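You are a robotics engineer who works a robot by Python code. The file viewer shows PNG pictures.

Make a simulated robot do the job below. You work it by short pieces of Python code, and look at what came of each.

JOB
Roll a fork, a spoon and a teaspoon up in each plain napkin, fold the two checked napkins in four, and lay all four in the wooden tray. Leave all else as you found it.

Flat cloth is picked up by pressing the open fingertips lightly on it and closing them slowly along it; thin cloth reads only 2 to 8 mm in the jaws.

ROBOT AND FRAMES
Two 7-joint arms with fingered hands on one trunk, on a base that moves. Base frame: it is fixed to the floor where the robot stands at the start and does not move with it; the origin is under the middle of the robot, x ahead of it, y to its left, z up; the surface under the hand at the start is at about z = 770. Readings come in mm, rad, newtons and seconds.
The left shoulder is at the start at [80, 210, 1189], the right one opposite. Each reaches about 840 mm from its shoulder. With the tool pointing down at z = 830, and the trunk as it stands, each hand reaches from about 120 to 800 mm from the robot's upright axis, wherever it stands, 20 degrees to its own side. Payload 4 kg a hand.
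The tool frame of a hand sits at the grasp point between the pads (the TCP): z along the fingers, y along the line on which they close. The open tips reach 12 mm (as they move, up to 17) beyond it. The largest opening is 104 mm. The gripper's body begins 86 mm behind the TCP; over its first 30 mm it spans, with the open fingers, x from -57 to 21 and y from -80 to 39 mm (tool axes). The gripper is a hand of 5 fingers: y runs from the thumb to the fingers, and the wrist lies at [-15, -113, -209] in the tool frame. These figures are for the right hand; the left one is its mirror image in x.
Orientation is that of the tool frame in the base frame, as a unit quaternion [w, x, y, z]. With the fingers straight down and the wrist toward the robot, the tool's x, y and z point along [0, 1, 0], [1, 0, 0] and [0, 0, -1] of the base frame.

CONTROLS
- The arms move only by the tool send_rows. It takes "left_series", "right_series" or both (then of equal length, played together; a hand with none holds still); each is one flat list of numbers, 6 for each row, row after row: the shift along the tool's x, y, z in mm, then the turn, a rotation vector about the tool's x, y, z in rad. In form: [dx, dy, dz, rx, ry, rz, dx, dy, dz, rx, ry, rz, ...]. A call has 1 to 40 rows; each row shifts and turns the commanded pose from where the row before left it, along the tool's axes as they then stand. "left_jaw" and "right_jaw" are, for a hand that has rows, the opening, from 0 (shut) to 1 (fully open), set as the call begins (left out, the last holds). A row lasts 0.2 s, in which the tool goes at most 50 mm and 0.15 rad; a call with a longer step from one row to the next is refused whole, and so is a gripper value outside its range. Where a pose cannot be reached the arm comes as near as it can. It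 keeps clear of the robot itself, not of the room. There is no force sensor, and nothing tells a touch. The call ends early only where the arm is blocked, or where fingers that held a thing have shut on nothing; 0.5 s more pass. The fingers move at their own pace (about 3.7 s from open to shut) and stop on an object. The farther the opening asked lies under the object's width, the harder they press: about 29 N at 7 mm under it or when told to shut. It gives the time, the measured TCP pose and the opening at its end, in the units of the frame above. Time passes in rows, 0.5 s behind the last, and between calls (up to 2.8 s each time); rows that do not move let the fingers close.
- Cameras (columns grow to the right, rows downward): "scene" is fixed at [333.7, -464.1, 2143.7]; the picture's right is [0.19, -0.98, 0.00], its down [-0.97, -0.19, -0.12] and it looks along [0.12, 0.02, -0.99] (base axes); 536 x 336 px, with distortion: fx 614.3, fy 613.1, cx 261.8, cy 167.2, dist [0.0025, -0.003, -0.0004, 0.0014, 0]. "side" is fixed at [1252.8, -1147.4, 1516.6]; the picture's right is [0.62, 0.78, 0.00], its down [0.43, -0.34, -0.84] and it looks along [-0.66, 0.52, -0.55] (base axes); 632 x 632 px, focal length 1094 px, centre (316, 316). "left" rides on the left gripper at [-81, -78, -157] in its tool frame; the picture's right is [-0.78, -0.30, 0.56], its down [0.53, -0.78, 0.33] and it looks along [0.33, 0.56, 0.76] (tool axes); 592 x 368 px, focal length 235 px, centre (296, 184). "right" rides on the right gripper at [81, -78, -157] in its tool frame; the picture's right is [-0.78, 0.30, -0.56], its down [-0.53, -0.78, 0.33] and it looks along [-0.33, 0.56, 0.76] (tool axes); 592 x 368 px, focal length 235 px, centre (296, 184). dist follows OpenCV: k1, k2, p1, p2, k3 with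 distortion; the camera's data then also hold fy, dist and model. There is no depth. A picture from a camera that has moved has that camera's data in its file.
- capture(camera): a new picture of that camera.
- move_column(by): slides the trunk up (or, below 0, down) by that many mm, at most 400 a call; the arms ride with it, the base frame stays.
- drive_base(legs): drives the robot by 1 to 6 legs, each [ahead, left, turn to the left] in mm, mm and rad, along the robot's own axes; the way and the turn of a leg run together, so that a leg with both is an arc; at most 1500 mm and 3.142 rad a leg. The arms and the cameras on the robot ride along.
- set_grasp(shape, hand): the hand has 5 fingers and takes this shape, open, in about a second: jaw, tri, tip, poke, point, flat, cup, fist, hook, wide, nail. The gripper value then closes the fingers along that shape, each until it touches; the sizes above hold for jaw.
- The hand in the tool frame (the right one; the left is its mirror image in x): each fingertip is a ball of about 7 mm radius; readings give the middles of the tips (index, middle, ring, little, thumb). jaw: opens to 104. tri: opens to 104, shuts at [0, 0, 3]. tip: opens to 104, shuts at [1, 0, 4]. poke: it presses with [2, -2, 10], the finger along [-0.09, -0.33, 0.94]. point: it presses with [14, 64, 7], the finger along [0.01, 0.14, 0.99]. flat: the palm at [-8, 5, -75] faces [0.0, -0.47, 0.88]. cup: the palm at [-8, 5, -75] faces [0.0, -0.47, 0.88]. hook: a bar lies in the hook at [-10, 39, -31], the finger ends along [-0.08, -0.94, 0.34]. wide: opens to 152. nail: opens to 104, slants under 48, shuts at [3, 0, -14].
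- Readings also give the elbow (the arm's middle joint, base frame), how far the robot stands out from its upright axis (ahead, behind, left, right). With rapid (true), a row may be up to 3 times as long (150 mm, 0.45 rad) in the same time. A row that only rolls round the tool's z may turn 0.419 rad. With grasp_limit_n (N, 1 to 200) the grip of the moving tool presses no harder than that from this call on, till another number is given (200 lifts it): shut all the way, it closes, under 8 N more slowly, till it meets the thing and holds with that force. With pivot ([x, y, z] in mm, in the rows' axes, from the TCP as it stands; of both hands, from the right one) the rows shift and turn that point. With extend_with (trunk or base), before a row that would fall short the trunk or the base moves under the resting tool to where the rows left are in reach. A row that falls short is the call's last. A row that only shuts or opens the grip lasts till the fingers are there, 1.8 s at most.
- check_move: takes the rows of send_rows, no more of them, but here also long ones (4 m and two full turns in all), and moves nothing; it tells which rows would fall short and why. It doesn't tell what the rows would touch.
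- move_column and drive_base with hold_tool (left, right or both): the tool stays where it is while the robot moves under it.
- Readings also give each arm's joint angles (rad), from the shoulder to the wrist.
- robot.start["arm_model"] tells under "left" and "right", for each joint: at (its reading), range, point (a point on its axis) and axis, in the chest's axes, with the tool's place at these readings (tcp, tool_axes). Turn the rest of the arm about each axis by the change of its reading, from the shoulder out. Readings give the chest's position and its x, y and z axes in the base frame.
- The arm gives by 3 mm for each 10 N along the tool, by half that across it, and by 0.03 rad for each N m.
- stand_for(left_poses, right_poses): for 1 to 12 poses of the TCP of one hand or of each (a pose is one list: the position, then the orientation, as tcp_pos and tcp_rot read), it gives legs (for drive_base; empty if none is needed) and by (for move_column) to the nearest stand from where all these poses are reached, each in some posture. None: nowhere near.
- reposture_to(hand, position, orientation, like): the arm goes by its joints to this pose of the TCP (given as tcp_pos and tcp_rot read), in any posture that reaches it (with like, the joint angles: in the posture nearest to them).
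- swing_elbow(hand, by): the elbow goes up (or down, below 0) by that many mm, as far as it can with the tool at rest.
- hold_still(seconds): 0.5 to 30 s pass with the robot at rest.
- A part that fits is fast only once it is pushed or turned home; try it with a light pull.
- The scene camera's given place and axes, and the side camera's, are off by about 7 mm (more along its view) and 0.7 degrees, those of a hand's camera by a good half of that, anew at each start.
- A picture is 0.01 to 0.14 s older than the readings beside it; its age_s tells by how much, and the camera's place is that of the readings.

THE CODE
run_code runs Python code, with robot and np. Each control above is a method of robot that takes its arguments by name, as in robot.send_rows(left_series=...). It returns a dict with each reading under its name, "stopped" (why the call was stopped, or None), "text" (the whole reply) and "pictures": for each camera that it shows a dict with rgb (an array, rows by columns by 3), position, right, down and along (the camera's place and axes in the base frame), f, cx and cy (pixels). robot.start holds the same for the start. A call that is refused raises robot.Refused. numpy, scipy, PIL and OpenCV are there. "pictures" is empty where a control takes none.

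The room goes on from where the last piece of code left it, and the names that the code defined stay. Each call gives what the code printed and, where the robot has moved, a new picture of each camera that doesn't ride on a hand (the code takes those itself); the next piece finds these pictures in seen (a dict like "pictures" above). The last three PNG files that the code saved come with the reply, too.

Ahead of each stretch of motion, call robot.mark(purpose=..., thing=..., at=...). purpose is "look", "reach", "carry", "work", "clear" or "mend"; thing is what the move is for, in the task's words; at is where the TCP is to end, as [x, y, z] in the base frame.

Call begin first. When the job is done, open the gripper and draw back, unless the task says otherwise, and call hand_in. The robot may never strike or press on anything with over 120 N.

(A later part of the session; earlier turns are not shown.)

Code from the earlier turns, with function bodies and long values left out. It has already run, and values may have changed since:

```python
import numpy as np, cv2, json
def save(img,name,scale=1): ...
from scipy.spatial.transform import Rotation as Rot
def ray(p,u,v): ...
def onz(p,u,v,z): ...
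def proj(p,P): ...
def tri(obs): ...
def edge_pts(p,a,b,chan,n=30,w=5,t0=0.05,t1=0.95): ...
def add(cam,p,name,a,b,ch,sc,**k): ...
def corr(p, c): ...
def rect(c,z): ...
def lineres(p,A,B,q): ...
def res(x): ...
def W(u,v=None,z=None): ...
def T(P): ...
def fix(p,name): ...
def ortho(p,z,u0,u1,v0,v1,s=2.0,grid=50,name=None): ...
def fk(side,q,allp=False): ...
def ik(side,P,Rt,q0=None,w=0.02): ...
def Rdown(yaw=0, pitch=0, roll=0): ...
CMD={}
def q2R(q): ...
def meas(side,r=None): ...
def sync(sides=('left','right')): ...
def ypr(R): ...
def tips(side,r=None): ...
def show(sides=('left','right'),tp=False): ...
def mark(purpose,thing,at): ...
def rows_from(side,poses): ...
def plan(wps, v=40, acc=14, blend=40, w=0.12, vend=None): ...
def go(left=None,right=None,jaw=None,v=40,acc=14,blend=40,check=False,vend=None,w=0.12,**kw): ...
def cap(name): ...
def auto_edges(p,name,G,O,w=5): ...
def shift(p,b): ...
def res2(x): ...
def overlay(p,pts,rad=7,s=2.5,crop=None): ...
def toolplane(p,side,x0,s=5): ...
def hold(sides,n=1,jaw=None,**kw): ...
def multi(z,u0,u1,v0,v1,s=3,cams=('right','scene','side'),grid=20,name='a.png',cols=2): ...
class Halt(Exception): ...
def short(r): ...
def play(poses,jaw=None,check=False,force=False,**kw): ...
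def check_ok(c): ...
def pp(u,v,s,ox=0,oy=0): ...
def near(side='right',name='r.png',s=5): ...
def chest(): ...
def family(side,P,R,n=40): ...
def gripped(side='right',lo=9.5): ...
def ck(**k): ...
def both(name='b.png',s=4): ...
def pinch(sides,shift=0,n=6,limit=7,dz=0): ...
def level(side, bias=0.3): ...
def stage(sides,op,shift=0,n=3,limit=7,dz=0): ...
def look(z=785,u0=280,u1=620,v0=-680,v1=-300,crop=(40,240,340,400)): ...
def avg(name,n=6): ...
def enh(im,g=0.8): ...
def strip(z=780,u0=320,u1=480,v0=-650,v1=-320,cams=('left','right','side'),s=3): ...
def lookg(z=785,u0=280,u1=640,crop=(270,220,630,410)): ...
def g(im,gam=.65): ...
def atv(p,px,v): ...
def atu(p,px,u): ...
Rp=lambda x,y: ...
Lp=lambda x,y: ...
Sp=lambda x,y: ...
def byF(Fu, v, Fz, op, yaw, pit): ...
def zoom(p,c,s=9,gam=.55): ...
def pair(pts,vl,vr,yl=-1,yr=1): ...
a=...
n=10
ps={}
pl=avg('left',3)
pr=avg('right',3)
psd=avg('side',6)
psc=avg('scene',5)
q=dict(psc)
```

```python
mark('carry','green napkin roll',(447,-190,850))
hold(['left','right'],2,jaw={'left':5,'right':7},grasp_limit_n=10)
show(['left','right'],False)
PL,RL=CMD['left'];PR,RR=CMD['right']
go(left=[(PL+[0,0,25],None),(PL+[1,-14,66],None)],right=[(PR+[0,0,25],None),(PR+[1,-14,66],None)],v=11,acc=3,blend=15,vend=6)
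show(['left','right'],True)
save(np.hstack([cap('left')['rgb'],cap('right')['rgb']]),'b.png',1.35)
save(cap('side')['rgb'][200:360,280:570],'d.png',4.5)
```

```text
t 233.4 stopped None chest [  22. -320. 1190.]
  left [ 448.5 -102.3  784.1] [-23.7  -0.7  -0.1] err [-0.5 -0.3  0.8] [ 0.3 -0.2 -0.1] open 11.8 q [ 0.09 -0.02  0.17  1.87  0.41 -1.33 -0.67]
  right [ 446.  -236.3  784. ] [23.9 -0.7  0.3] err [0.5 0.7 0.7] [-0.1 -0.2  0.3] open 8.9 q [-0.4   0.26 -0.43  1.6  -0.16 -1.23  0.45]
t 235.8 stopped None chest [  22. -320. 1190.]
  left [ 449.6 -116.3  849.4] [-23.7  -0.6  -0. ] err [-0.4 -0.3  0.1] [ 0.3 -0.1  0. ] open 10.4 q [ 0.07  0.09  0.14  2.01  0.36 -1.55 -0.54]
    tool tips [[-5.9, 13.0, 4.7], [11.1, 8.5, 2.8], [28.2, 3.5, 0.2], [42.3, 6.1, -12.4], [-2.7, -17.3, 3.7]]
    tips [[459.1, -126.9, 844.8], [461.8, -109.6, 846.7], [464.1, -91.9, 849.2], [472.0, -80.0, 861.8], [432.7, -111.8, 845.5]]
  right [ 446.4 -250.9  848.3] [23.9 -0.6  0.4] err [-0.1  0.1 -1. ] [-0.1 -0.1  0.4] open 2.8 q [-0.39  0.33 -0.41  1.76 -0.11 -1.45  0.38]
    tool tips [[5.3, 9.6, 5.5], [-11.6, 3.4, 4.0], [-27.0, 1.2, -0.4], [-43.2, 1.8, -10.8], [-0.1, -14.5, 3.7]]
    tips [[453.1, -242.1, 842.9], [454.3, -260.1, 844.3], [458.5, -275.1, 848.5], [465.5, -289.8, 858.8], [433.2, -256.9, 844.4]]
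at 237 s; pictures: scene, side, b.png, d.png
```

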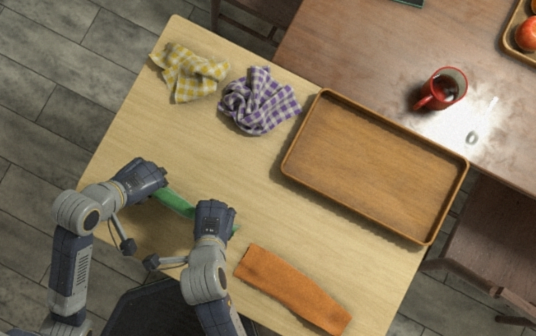

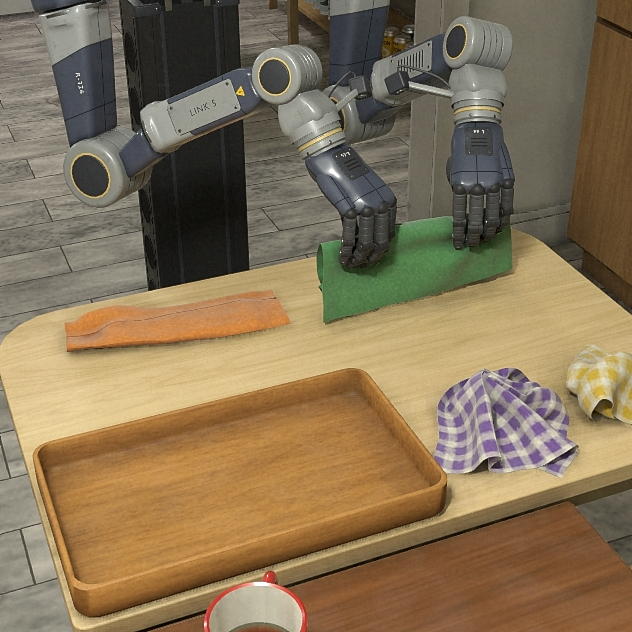

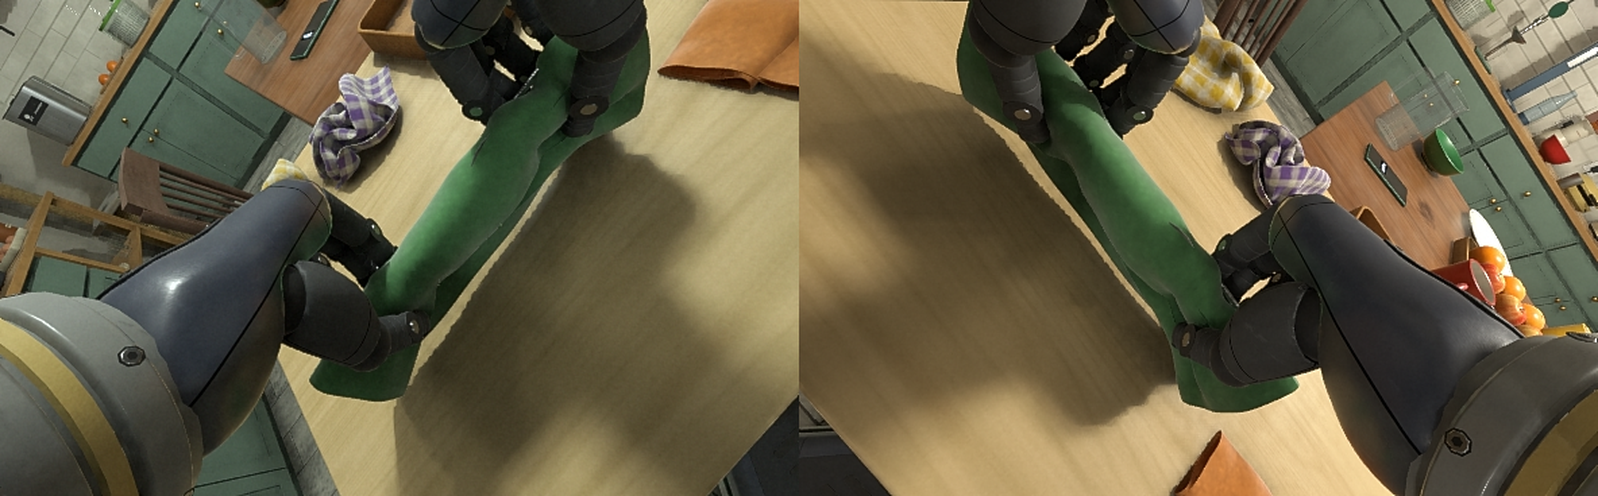

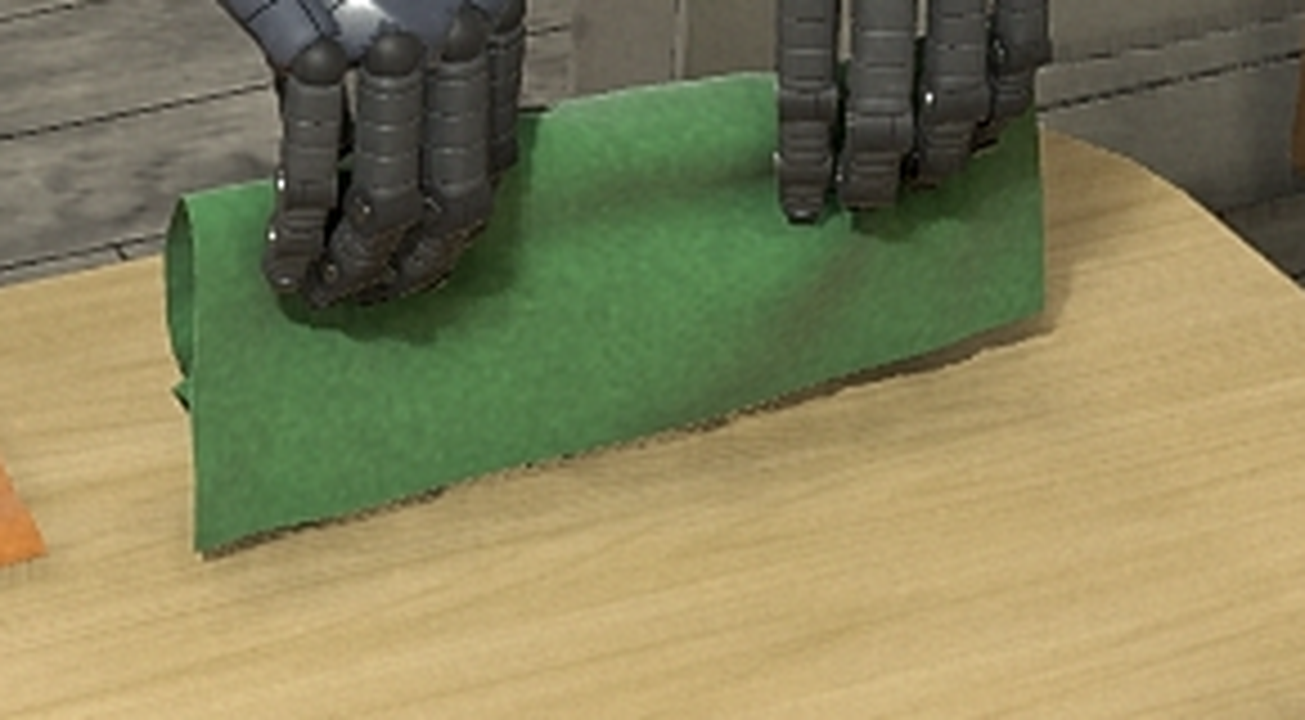

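```python
pl=avg('left',4);pr=avg('right',4);psd=avg('side',8);psc=avg('scene',5)
save(np.hstack([zoom(pl,(215,0,515,310),3,.5),zoom(pr,(90,10,390,320),3,.5)]),'b.png')
save(g(enh(psd['rgb'][235:330,305:365]),.7),'d.png',11)
save(np.hstack([zoom(pl,(360,20,490,150),6,.5),zoom(pl,(570-100,20,592,150),6,.6)]),'a.png')
for px in ((186,197),(165,270),(190,380),(175,392),(190,410),(200,552)):
    print(px,atv(psd,pp(*px,4.5,280,200),-316).round())
```

```text
(186, 197) [ 462. -316.  885.]
(165, 270) [ 447. -316.  855.]
(190, 380) [ 465. -316.  830.]
(175, 392) [ 454. -316.  820.]
(190, 410) [ 464. -316.  820.]
(200, 552) [ 471. -316.  778.]
at 242 s; pictures: b.png, d.png, a.png
```

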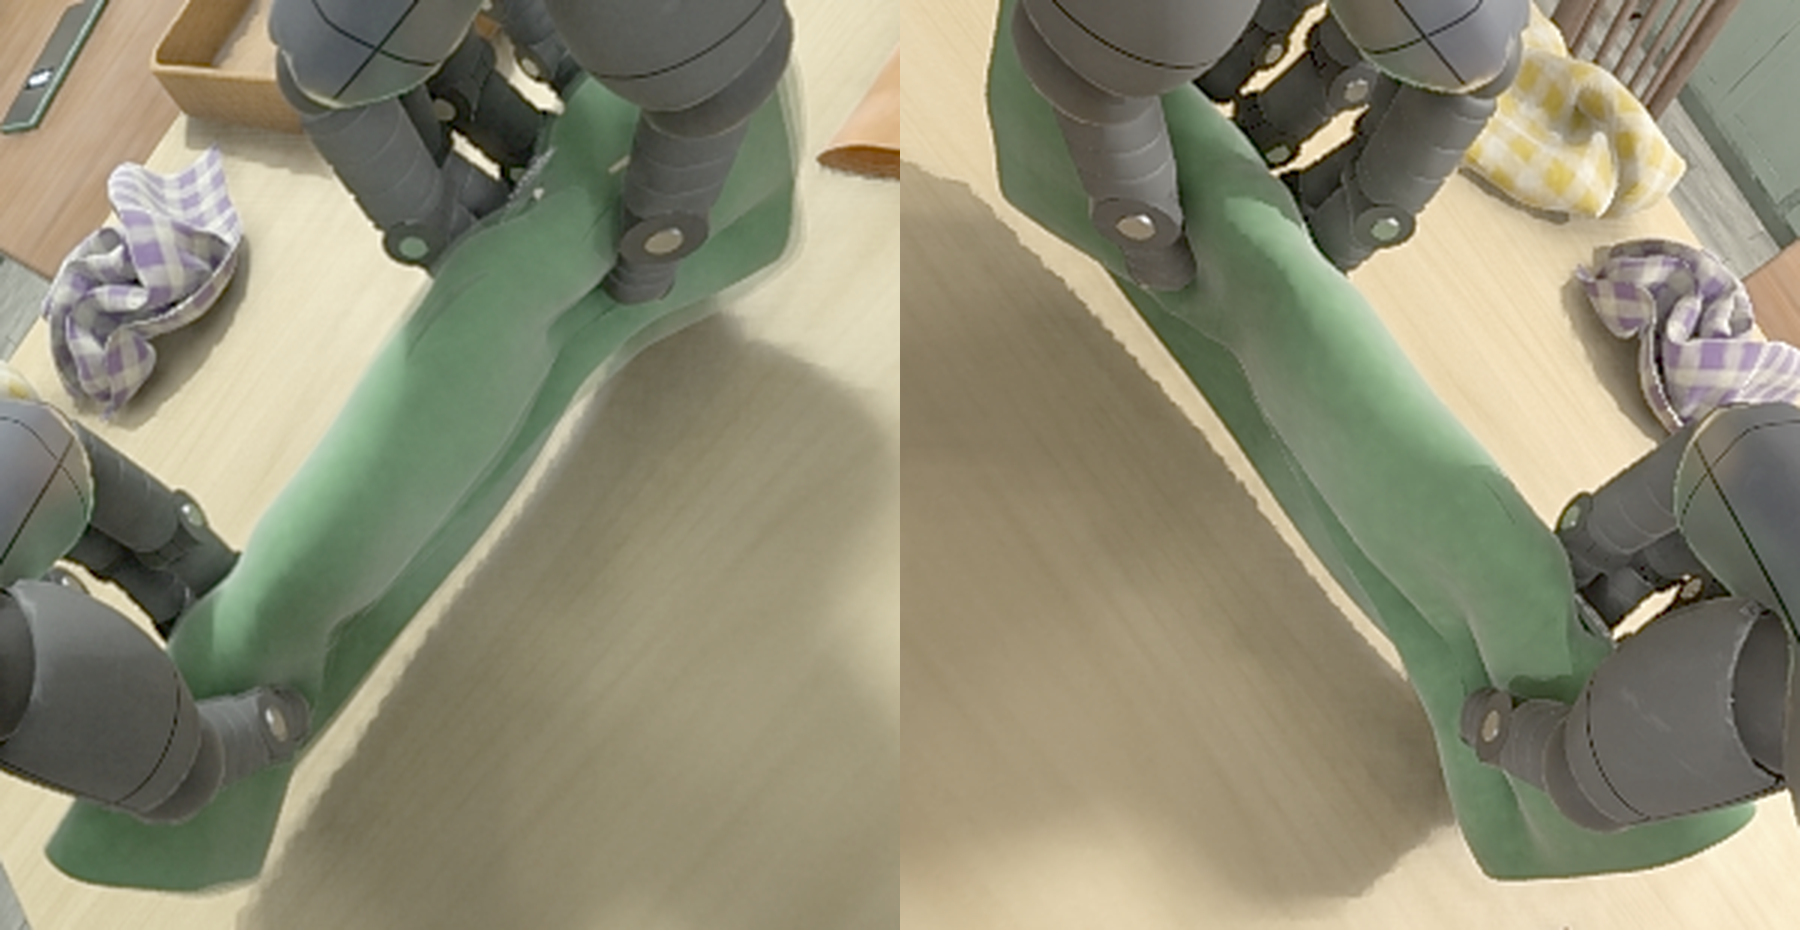

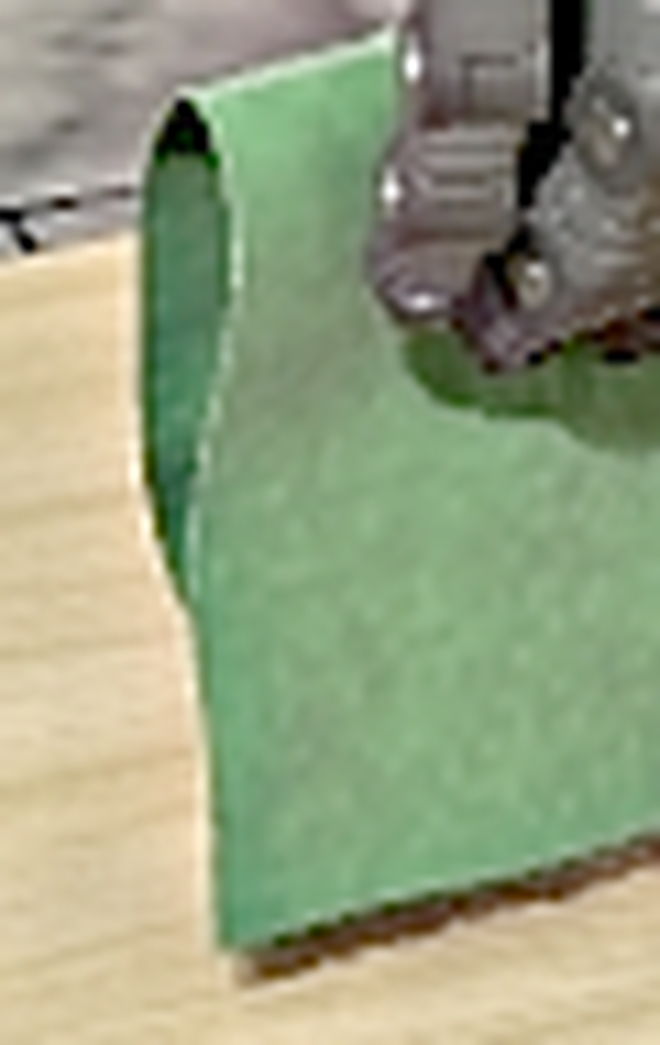

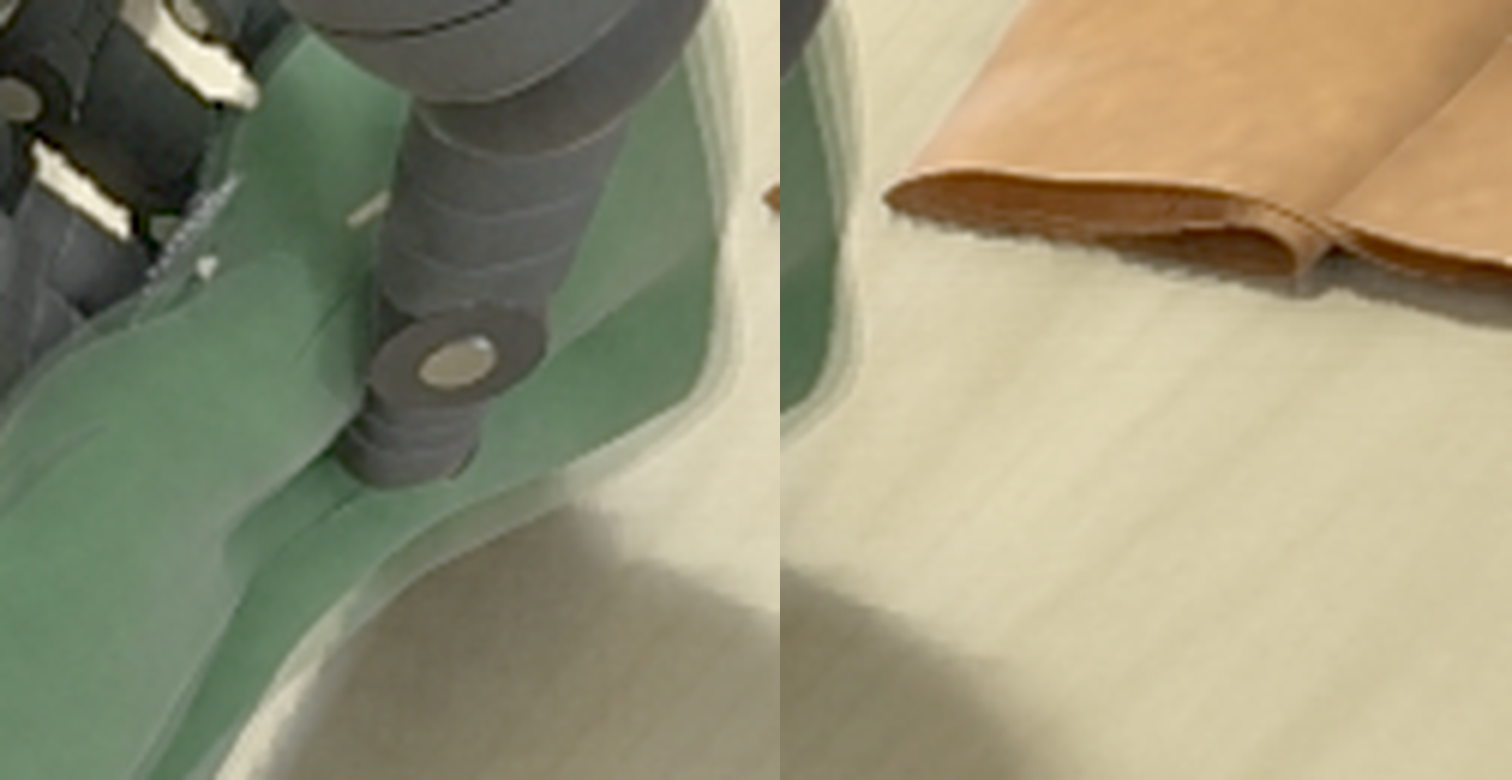

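```python
def Rv(deg): return Rot.from_euler('y',deg,degrees=True).as_matrix()
PL,RL=CMD['left'];PR,RR=CMD['right']
def wp(P0,R0,pts): return [(np.array([P0[0]-448+u,P0[1]+dv,z]),Rv(a)@R0) for u,dv,z,a in pts]
p1=[(468,-40,859,2),(470,-270,859,4),(471,-310,854,4)]
p2=[(474,-310,840,4),(498,-310,831,0),(522,-310,812,-13),(535,-310,793,-25)]
print(ck(left=wp(PL,RL,p1+p2),right=wp(PR,RR,p1+p2),v=28,acc=6,blend=30,w=0.1,vend=6))
mark('carry','green napkin roll',(535,-493,793))
go(left=wp(PL,RL,p1),right=wp(PR,RR,p1),v=28,acc=6,blend=30,vend=5)
go(left=wp(PL,RL,p2),right=wp(PR,RR,p2),v=10,acc=4,blend=12,w=0.07,vend=4)
show(['left','right'],True)
look(u0=340,u1=640,crop=(40,270,340,430))
```

```text
(21, ['every row is in reach'])
t 248.9 stopped None chest [  22. -322. 1190.]
  left [ 536.1 -425.4  792.4] [-26.4 -23.3  11.1] err [-0.9  0.6 -0.6] [-0.1 -0.1  0.3] open 5.6 q [-0.54  0.3  -0.32  1.36 -0.63 -0.79  0.65]
    tool tips [[-6.5, 12.1, 5.8], [10.2, 6.5, 4.7], [27.7, 0.7, -0.3], [43.2, 3.6, -12.4], [-3.0, -16.0, 3.5]]
    tips [[546.2, -436.3, 790.8], [547.3, -418.8, 792.5], [546.7, -400.4, 797.9], [549.6, -387.5, 812.7], [523.4, -421.6, 782.4]]
  right [ 534.3 -560.8  791.4] [ 26.1 -23.3 -10.7] err [ 0.8  0.2 -1.6] [-0.2 -0.1  0.1] open 2.4 q [ 0.29 -0.03  0.06  1.69  0.76 -0.85 -1.09]
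    tool tips [[6.5, 9.2, 3.8], [-11.6, 3.4, 4.0], [-27.6, 0.4, -0.7], [-43.2, 1.8, -10.8], [-0.1, -14.5, 3.7]]
    tips [[541.1, -551.1, 790.5], [543.0, -570.0, 791.1], [544.4, -585.9, 796.9], [546.9, -599.7, 809.2], [523.9, -566.8, 782.3]]
at 249 s; pictures: scene, side, a.png, d.png, b.png
```

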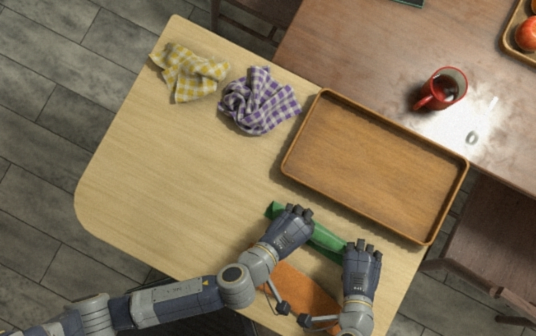

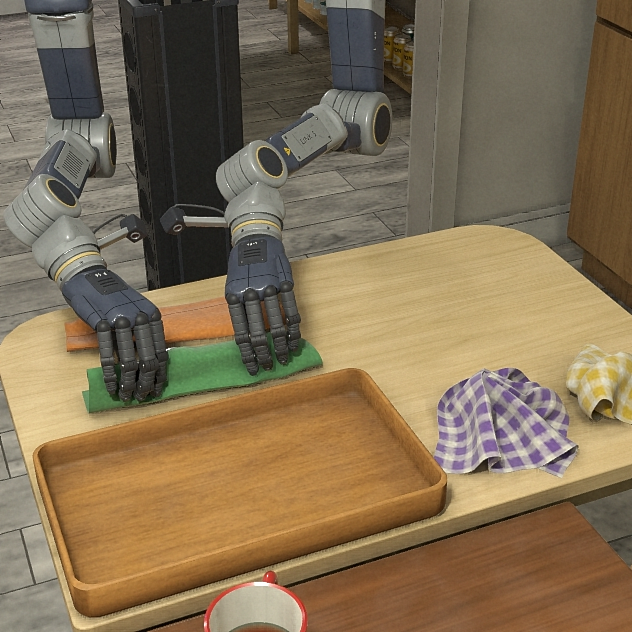

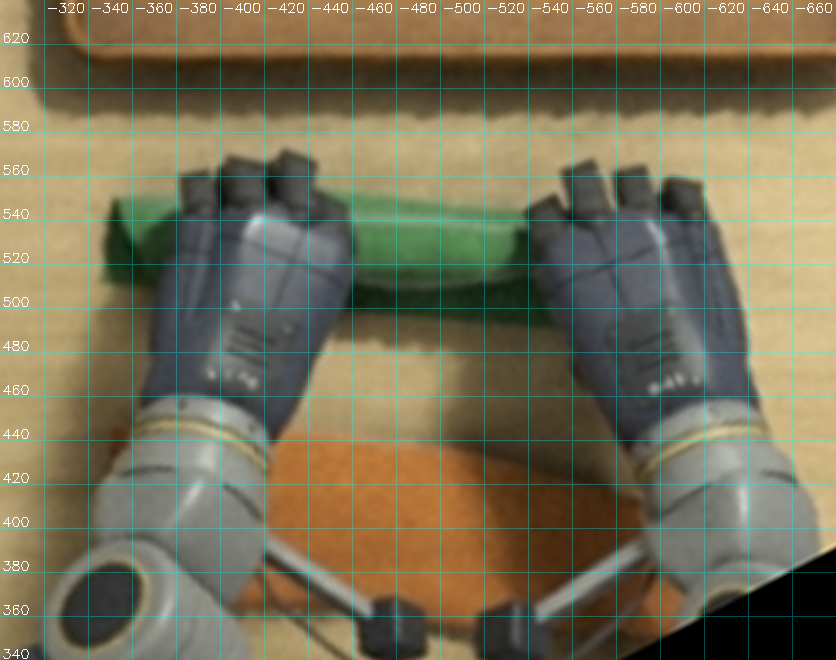

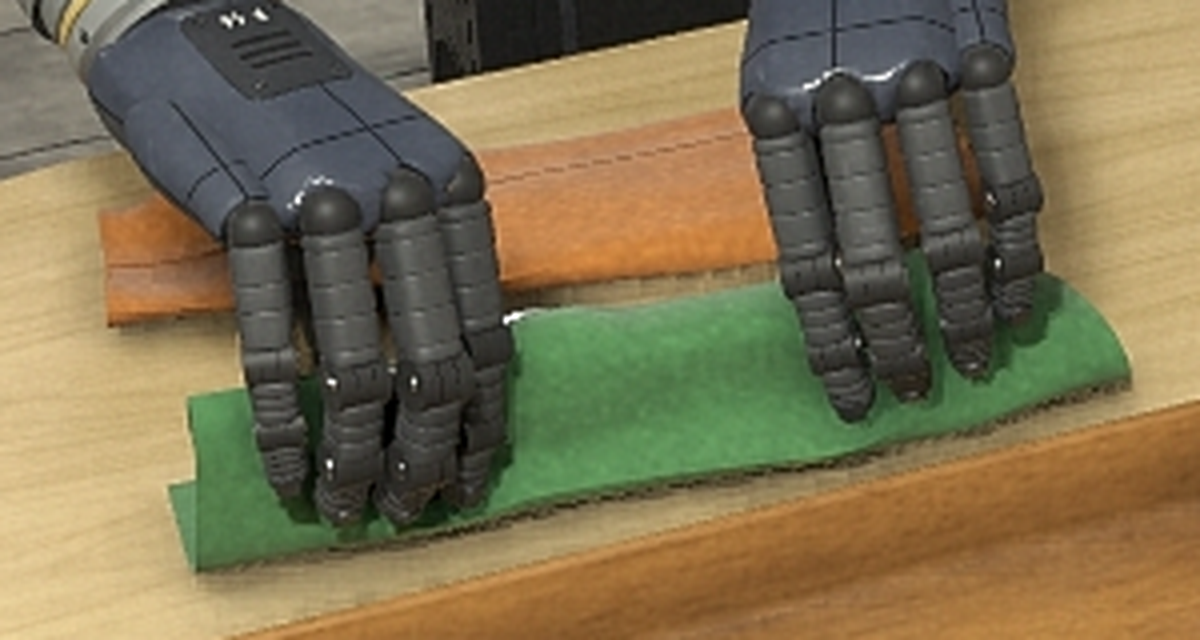

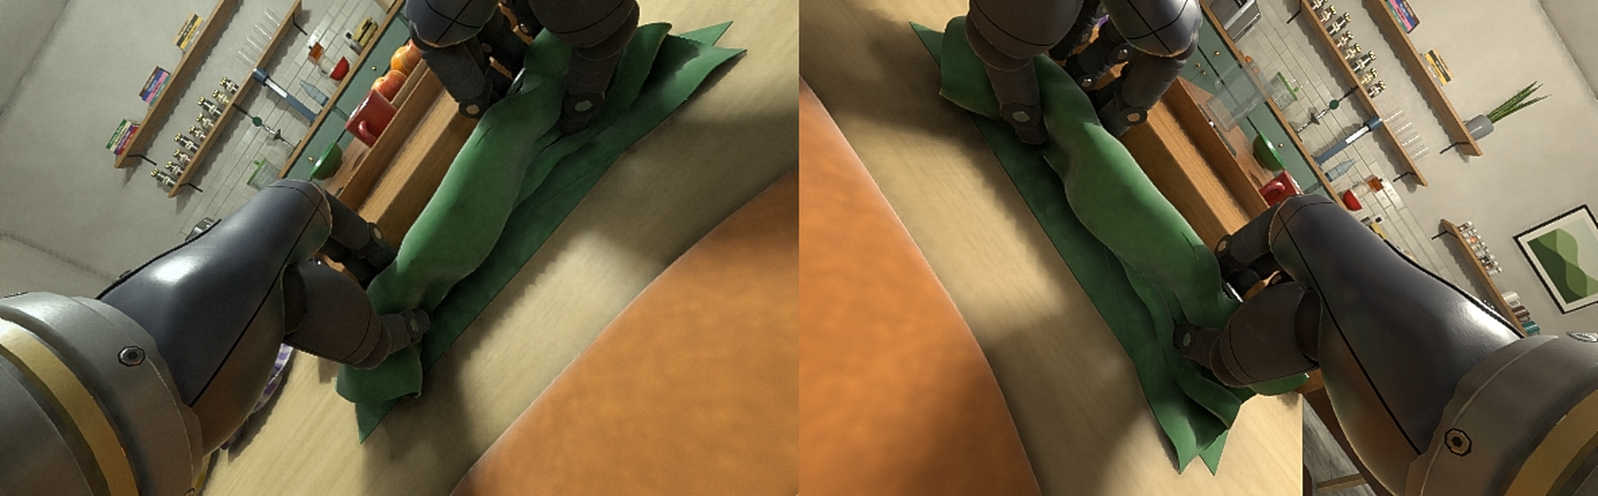

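```python
pl=avg('left',3);pr=avg('right',3);psd=avg('side',4)
save(zoom(pl,(235,0,575,340),4,.45),'a.png')
save(zoom(pr,(70,0,410,360),4,.45),'b.png')
save(g(enh(psd['rgb'][325:425,70:335]),.7),'d.png',5.5)
```

```text
at 249 s; pictures: a.png, b.png, d.png
```

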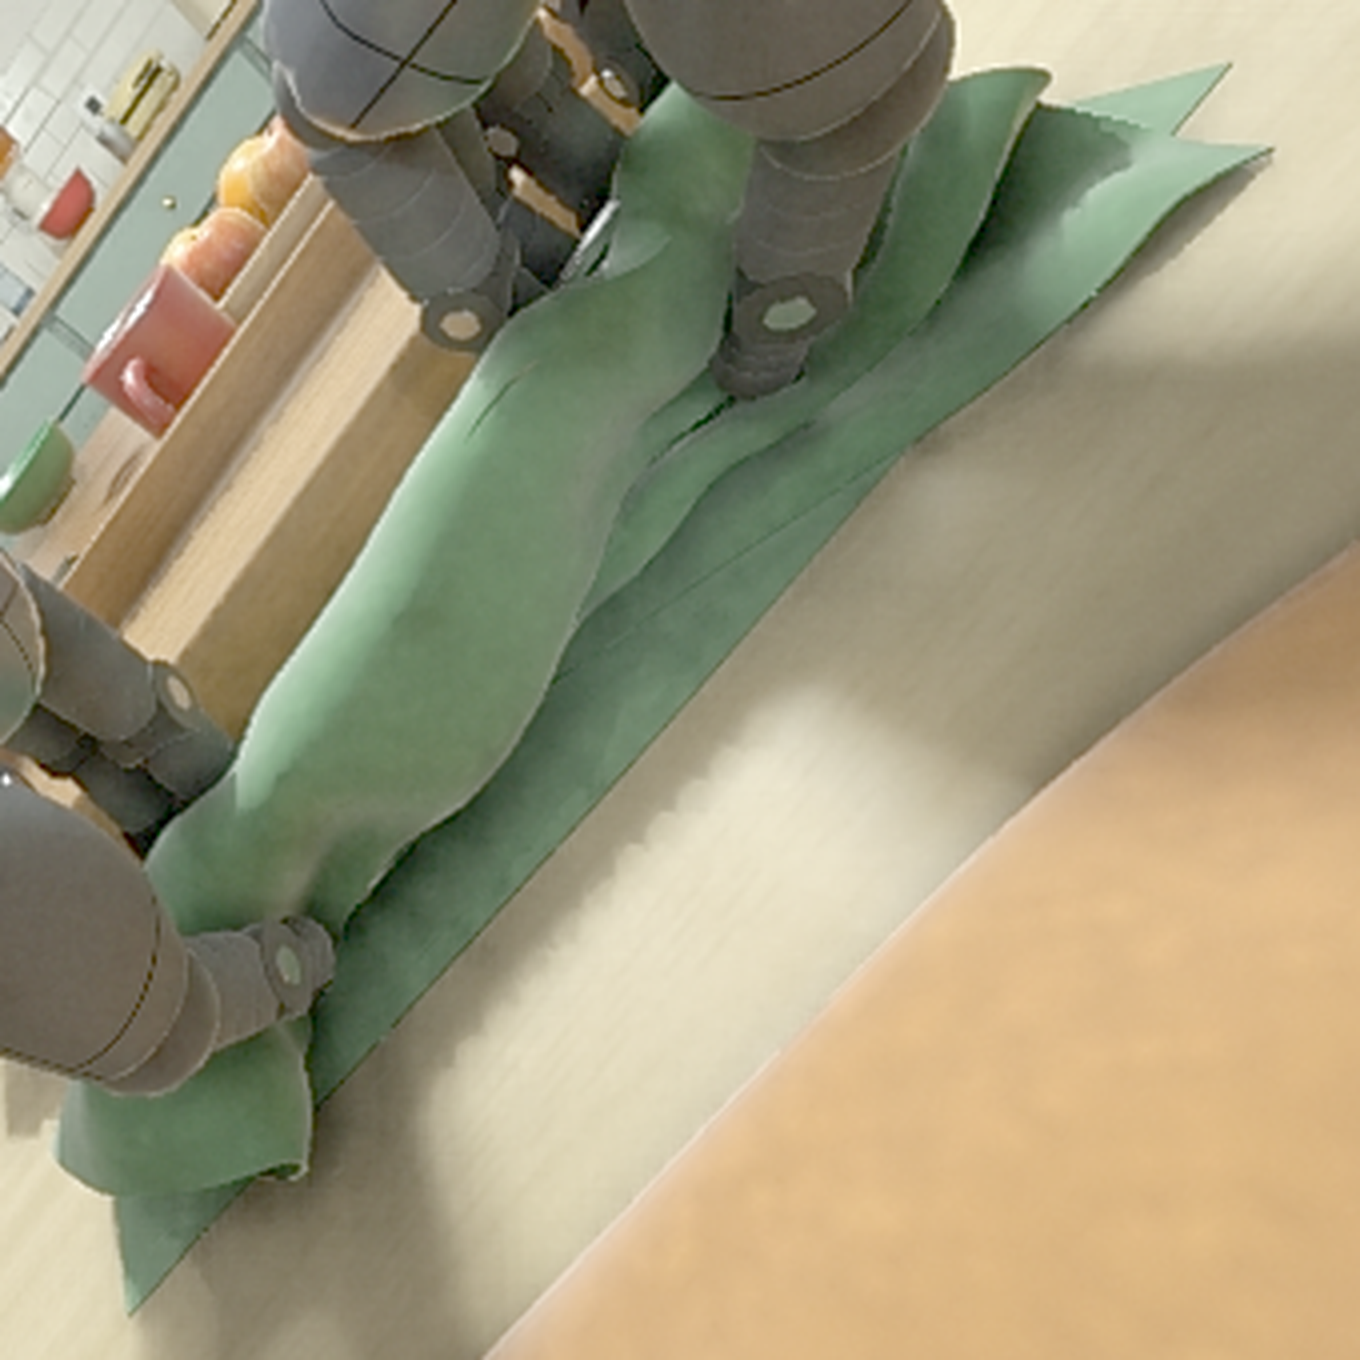

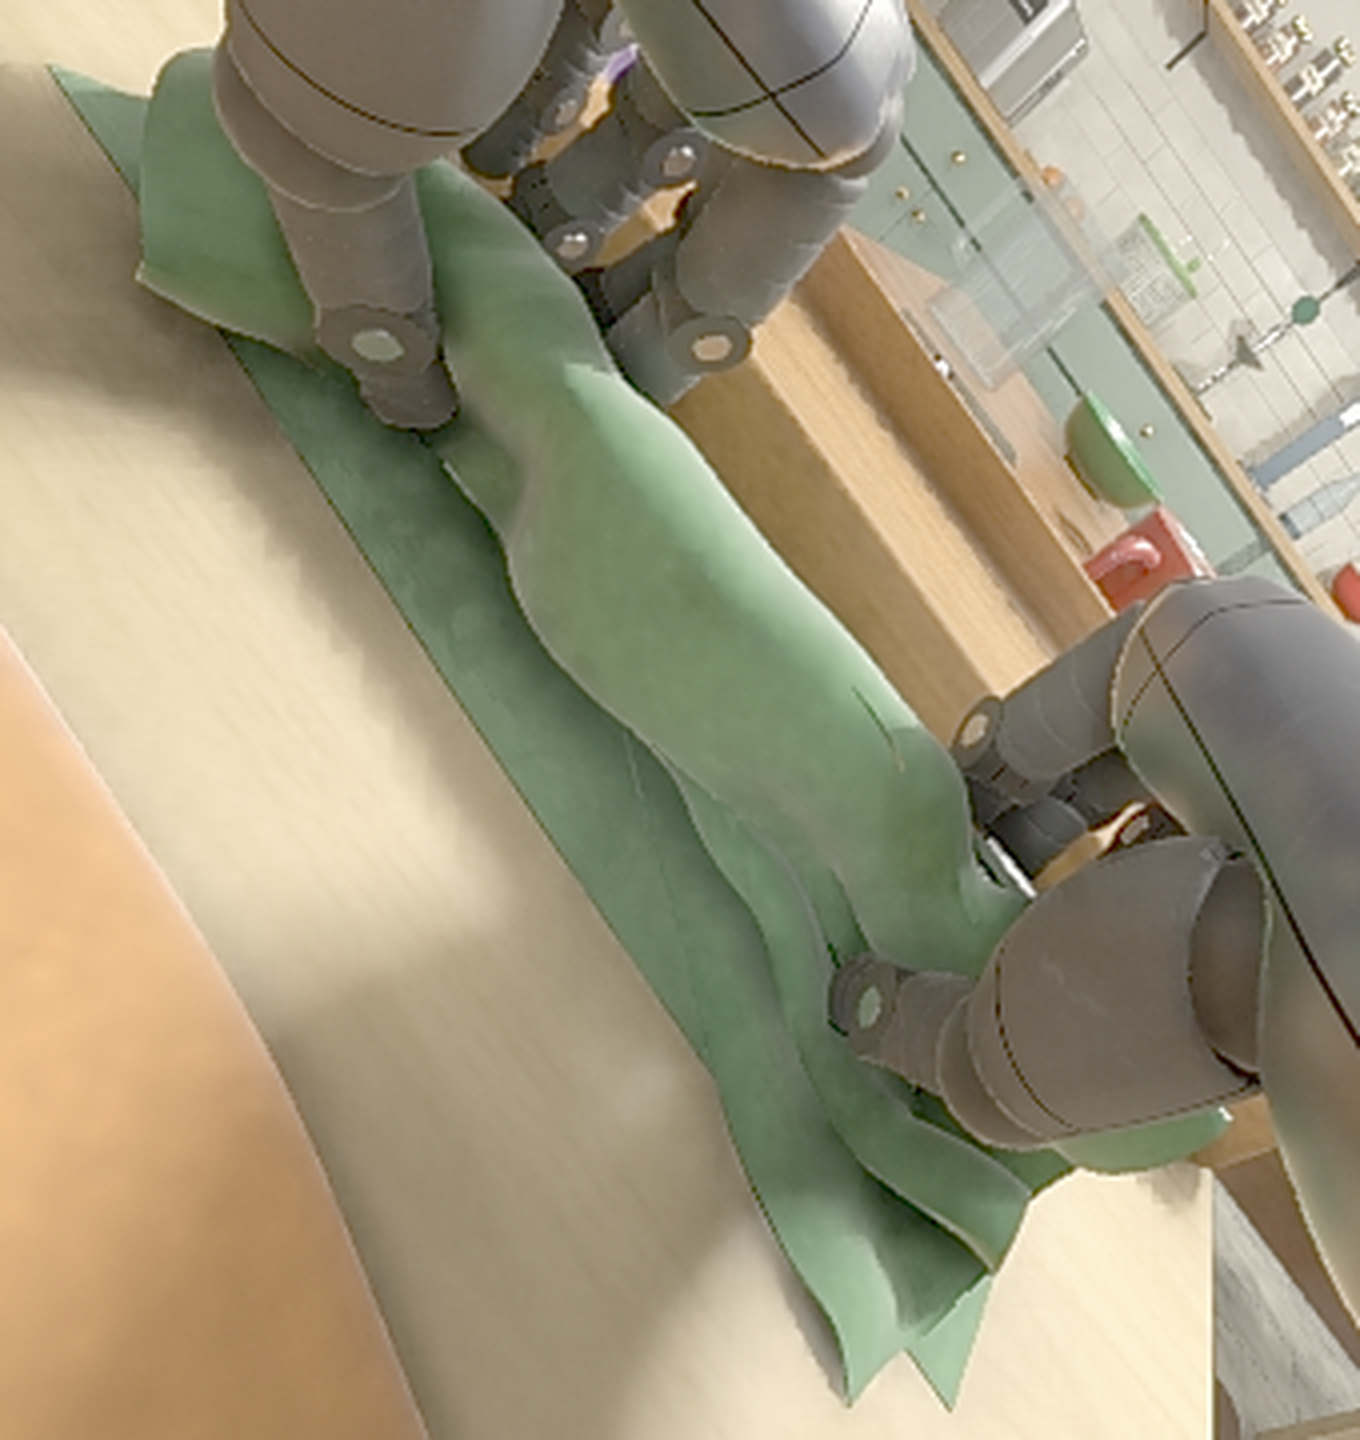

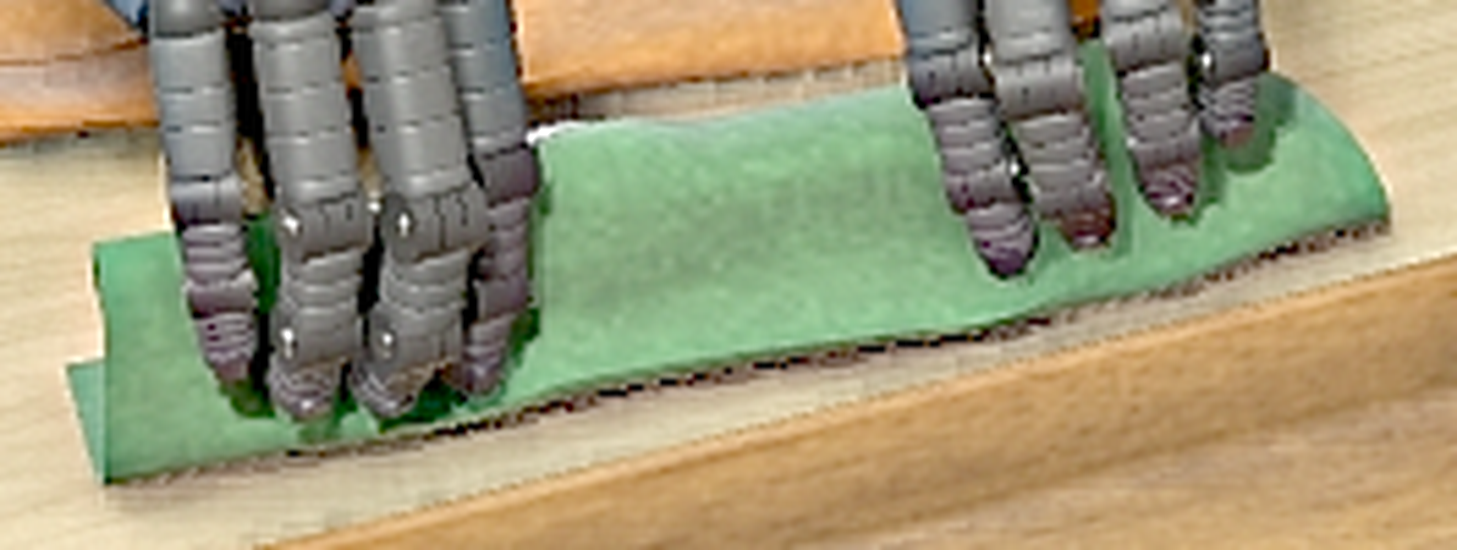

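```python
R0L=Rdown(-24,-0.5);R0R=Rdown(24,-0.5)
PL=CMD['left'][0].copy();PR=CMD['right'][0].copy()
def wp2(P0,R0,pts): return [(np.array([P0[0]-535+u,P0[1]+dv,z]),Rv(a)@R0) for u,dv,z,a in pts]
p=[(533,40,797,-22),(520,295,797,-8),(440,305,796,8),(374,305,792,22)]
print(ck(left=wp2(PL,R0L,p),right=wp2(PR,R0R,p),v=26,acc=6,blend=30,w=0.1,vend=5))
mark('mend','green napkin roll',(374,-188,792))
go(left=wp2(PL,R0L,p),right=wp2(PR,R0R,p),v=26,acc=6,blend=30,w=0.1,vend=5)
show(['left','right'],True)
lookg(u0=280,u1=520,crop=(260,200,600,370))
```

```text
(21, ['every row is in reach'])
t 254.1 stopped None chest [  22. -320. 1189.]
  left [ 375.7 -120.3  792.1] [-25.2  19.3  -8.8] err [-0.3  0.7  0.1] [ 0.4 -0.2  0.5] open 5.8 q [ 0.11  0.05  0.07  1.92  0.29 -1.78 -0.47]
    tool tips [[-6.5, 12.1, 5.8], [10.2, 6.5, 4.7], [27.7, 0.7, -0.3], [43.2, 3.6, -12.4], [-3.0, -16.0, 3.5]]
    tips [[381.5, -131.1, 783.6], [383.4, -113.5, 784.1], [386.8, -95.2, 788.1], [399.5, -82.2, 796.2], [359.7, -116.6, 794.6]]
  right [ 372.4 -256.   791.9] [25.5 19.1  9.3] err [-0.1  0.  -0.1] [-0.1 -0.4  0. ] open 2.4 q [-0.34  0.28 -0.42  1.68  0.14 -1.6   0.44]
    tool tips [[5.9, 9.2, 6.2], [-11.6, 3.4, 4.0], [-27.6, 0.4, -0.7], [-43.2, 1.8, -10.8], [2.1, -13.2, 3.0]]
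    tips [[375.8, -246.8, 784.0], [378.2, -265.2, 785.3], [383.4, -281.1, 788.2], [394.1, -294.8, 794.8], [359.3, -259.4, 793.7]]
at 254 s; pictures: scene, side, a.png, d.png, b.png
```

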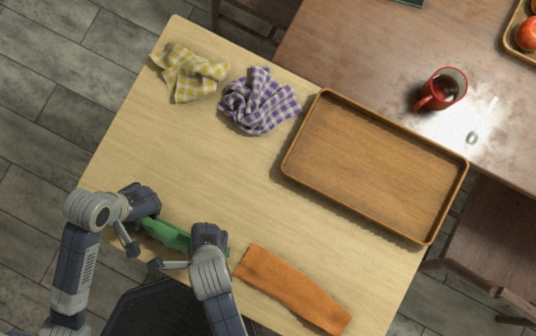

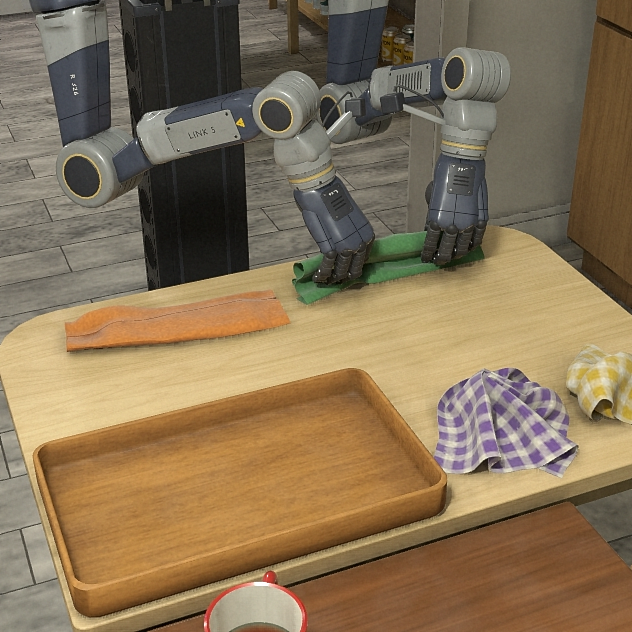

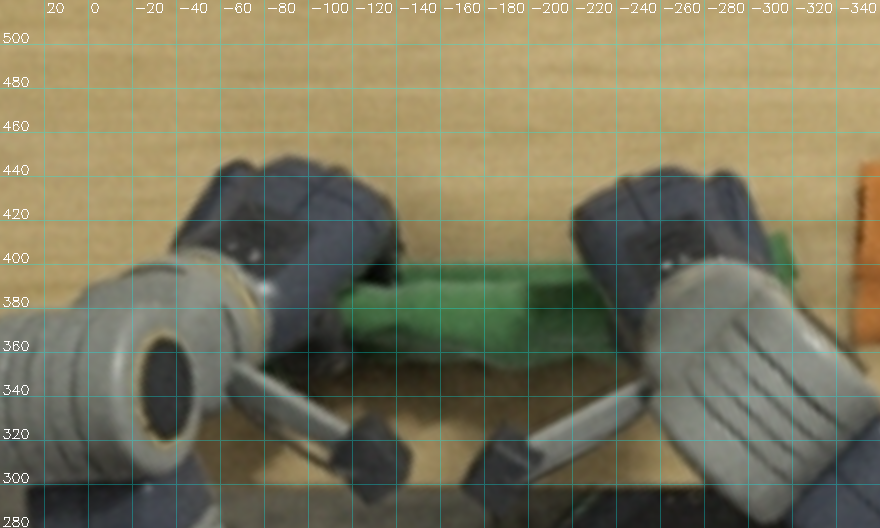

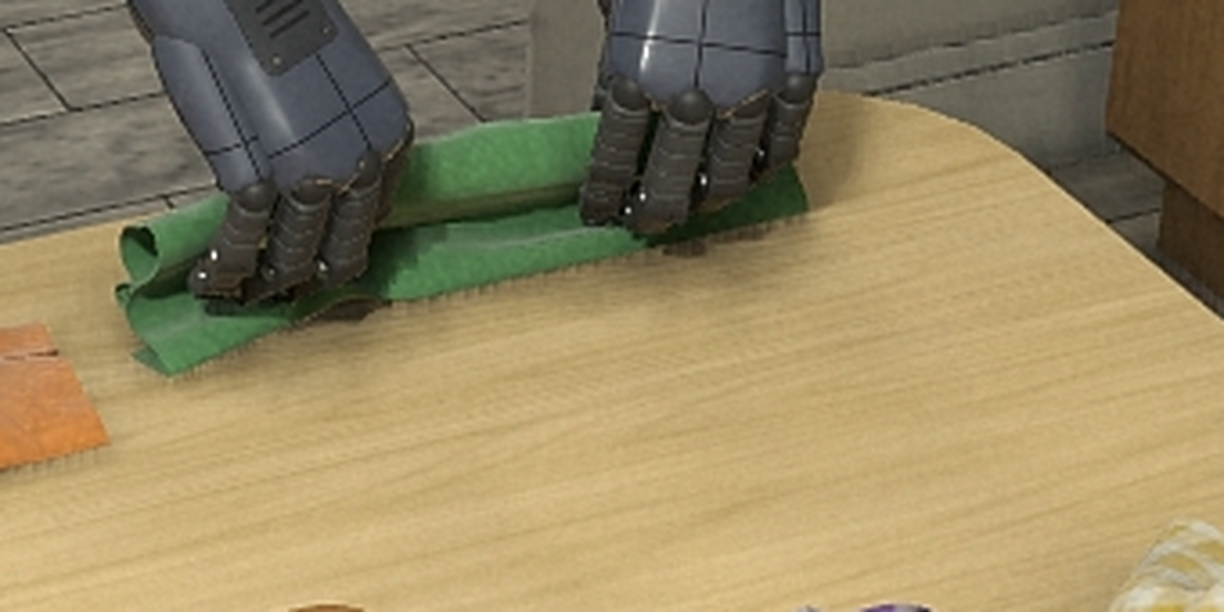

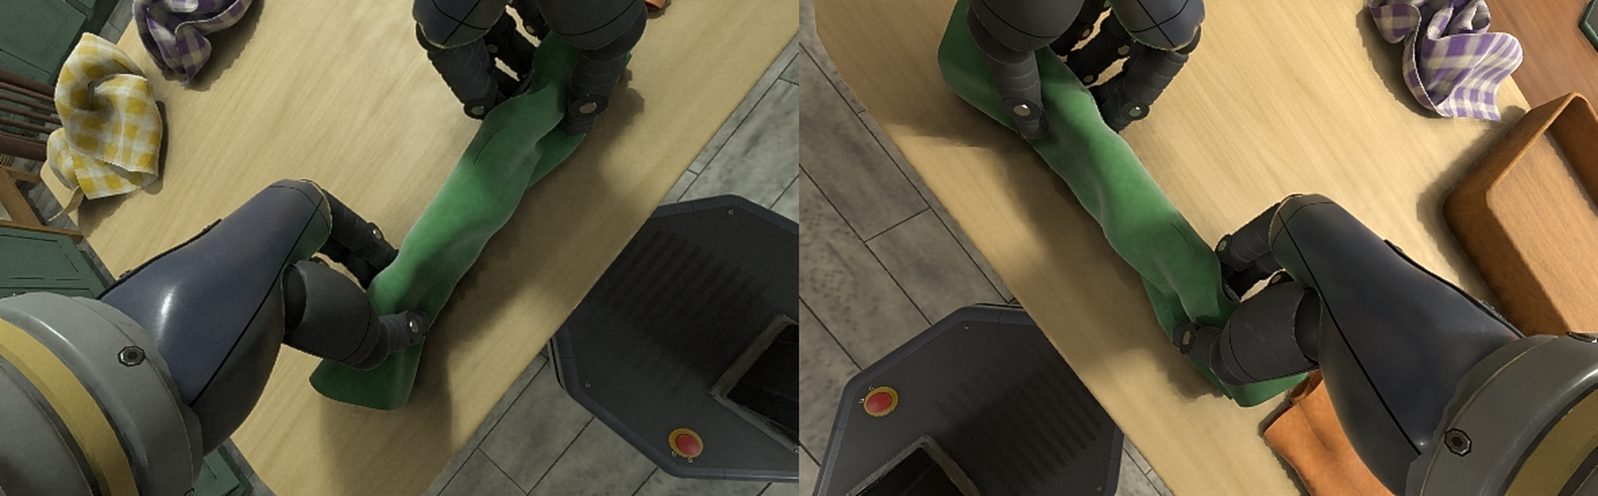

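```python
mark('mend','green napkin roll',(438,-188,792))
PL=CMD['left'][0].copy();PR=CMD['right'][0].copy()
go(left=[(PL+[25,0,5],None),(PL+[64,0,1],None)],right=[(PR+[25,0,5],None),(PR+[64,0,1],None)],v=12,acc=4,blend=15,vend=4)
show(['left','right'],True)
lookg(u0=280,u1=520,crop=(260,200,600,370))
```

```text
t 256.1 stopped None chest [  23. -320. 1189.]
  left [ 439.8 -120.7  793.1] [-25.2  19.3  -8.8] err [-0.2  0.3  0.1] [ 0.4 -0.2  0.5] open 5.8 q [ 0.1   0.26  0.05  1.7   0.27 -1.75 -0.45]
    tool tips [[-6.5, 12.1, 5.8], [10.2, 6.5, 4.7], [27.7, 0.7, -0.3], [43.2, 3.6, -12.4], [-3.0, -16.0, 3.5]]
    tips [[445.6, -131.5, 784.6], [447.5, -114.0, 785.1], [450.9, -95.6, 789.1], [463.6, -82.6, 797.2], [423.7, -117.0, 795.6]]
  right [ 437.3 -256.1  792.8] [25.5 19.4  9.3] err [ 0.8 -0.1 -0.2] [-0.1 -0.1  0. ] open 2.3 q [-0.31  0.45 -0.38  1.48  0.21 -1.56  0.35]
    tool tips [[5.5, 8.7, 5.5], [-11.6, 3.4, 4.0], [-27.6, 0.4, -0.7], [-43.2, 1.8, -10.8], [1.1, -14.1, 2.9]]
    tips [[440.6, -247.5, 785.6], [443.1, -265.3, 786.2], [448.3, -281.1, 789.1], [459.0, -294.9, 795.6], [423.8, -260.8, 795.0]]
at 256 s; pictures: scene, side, a.png, d.png, b.png
```

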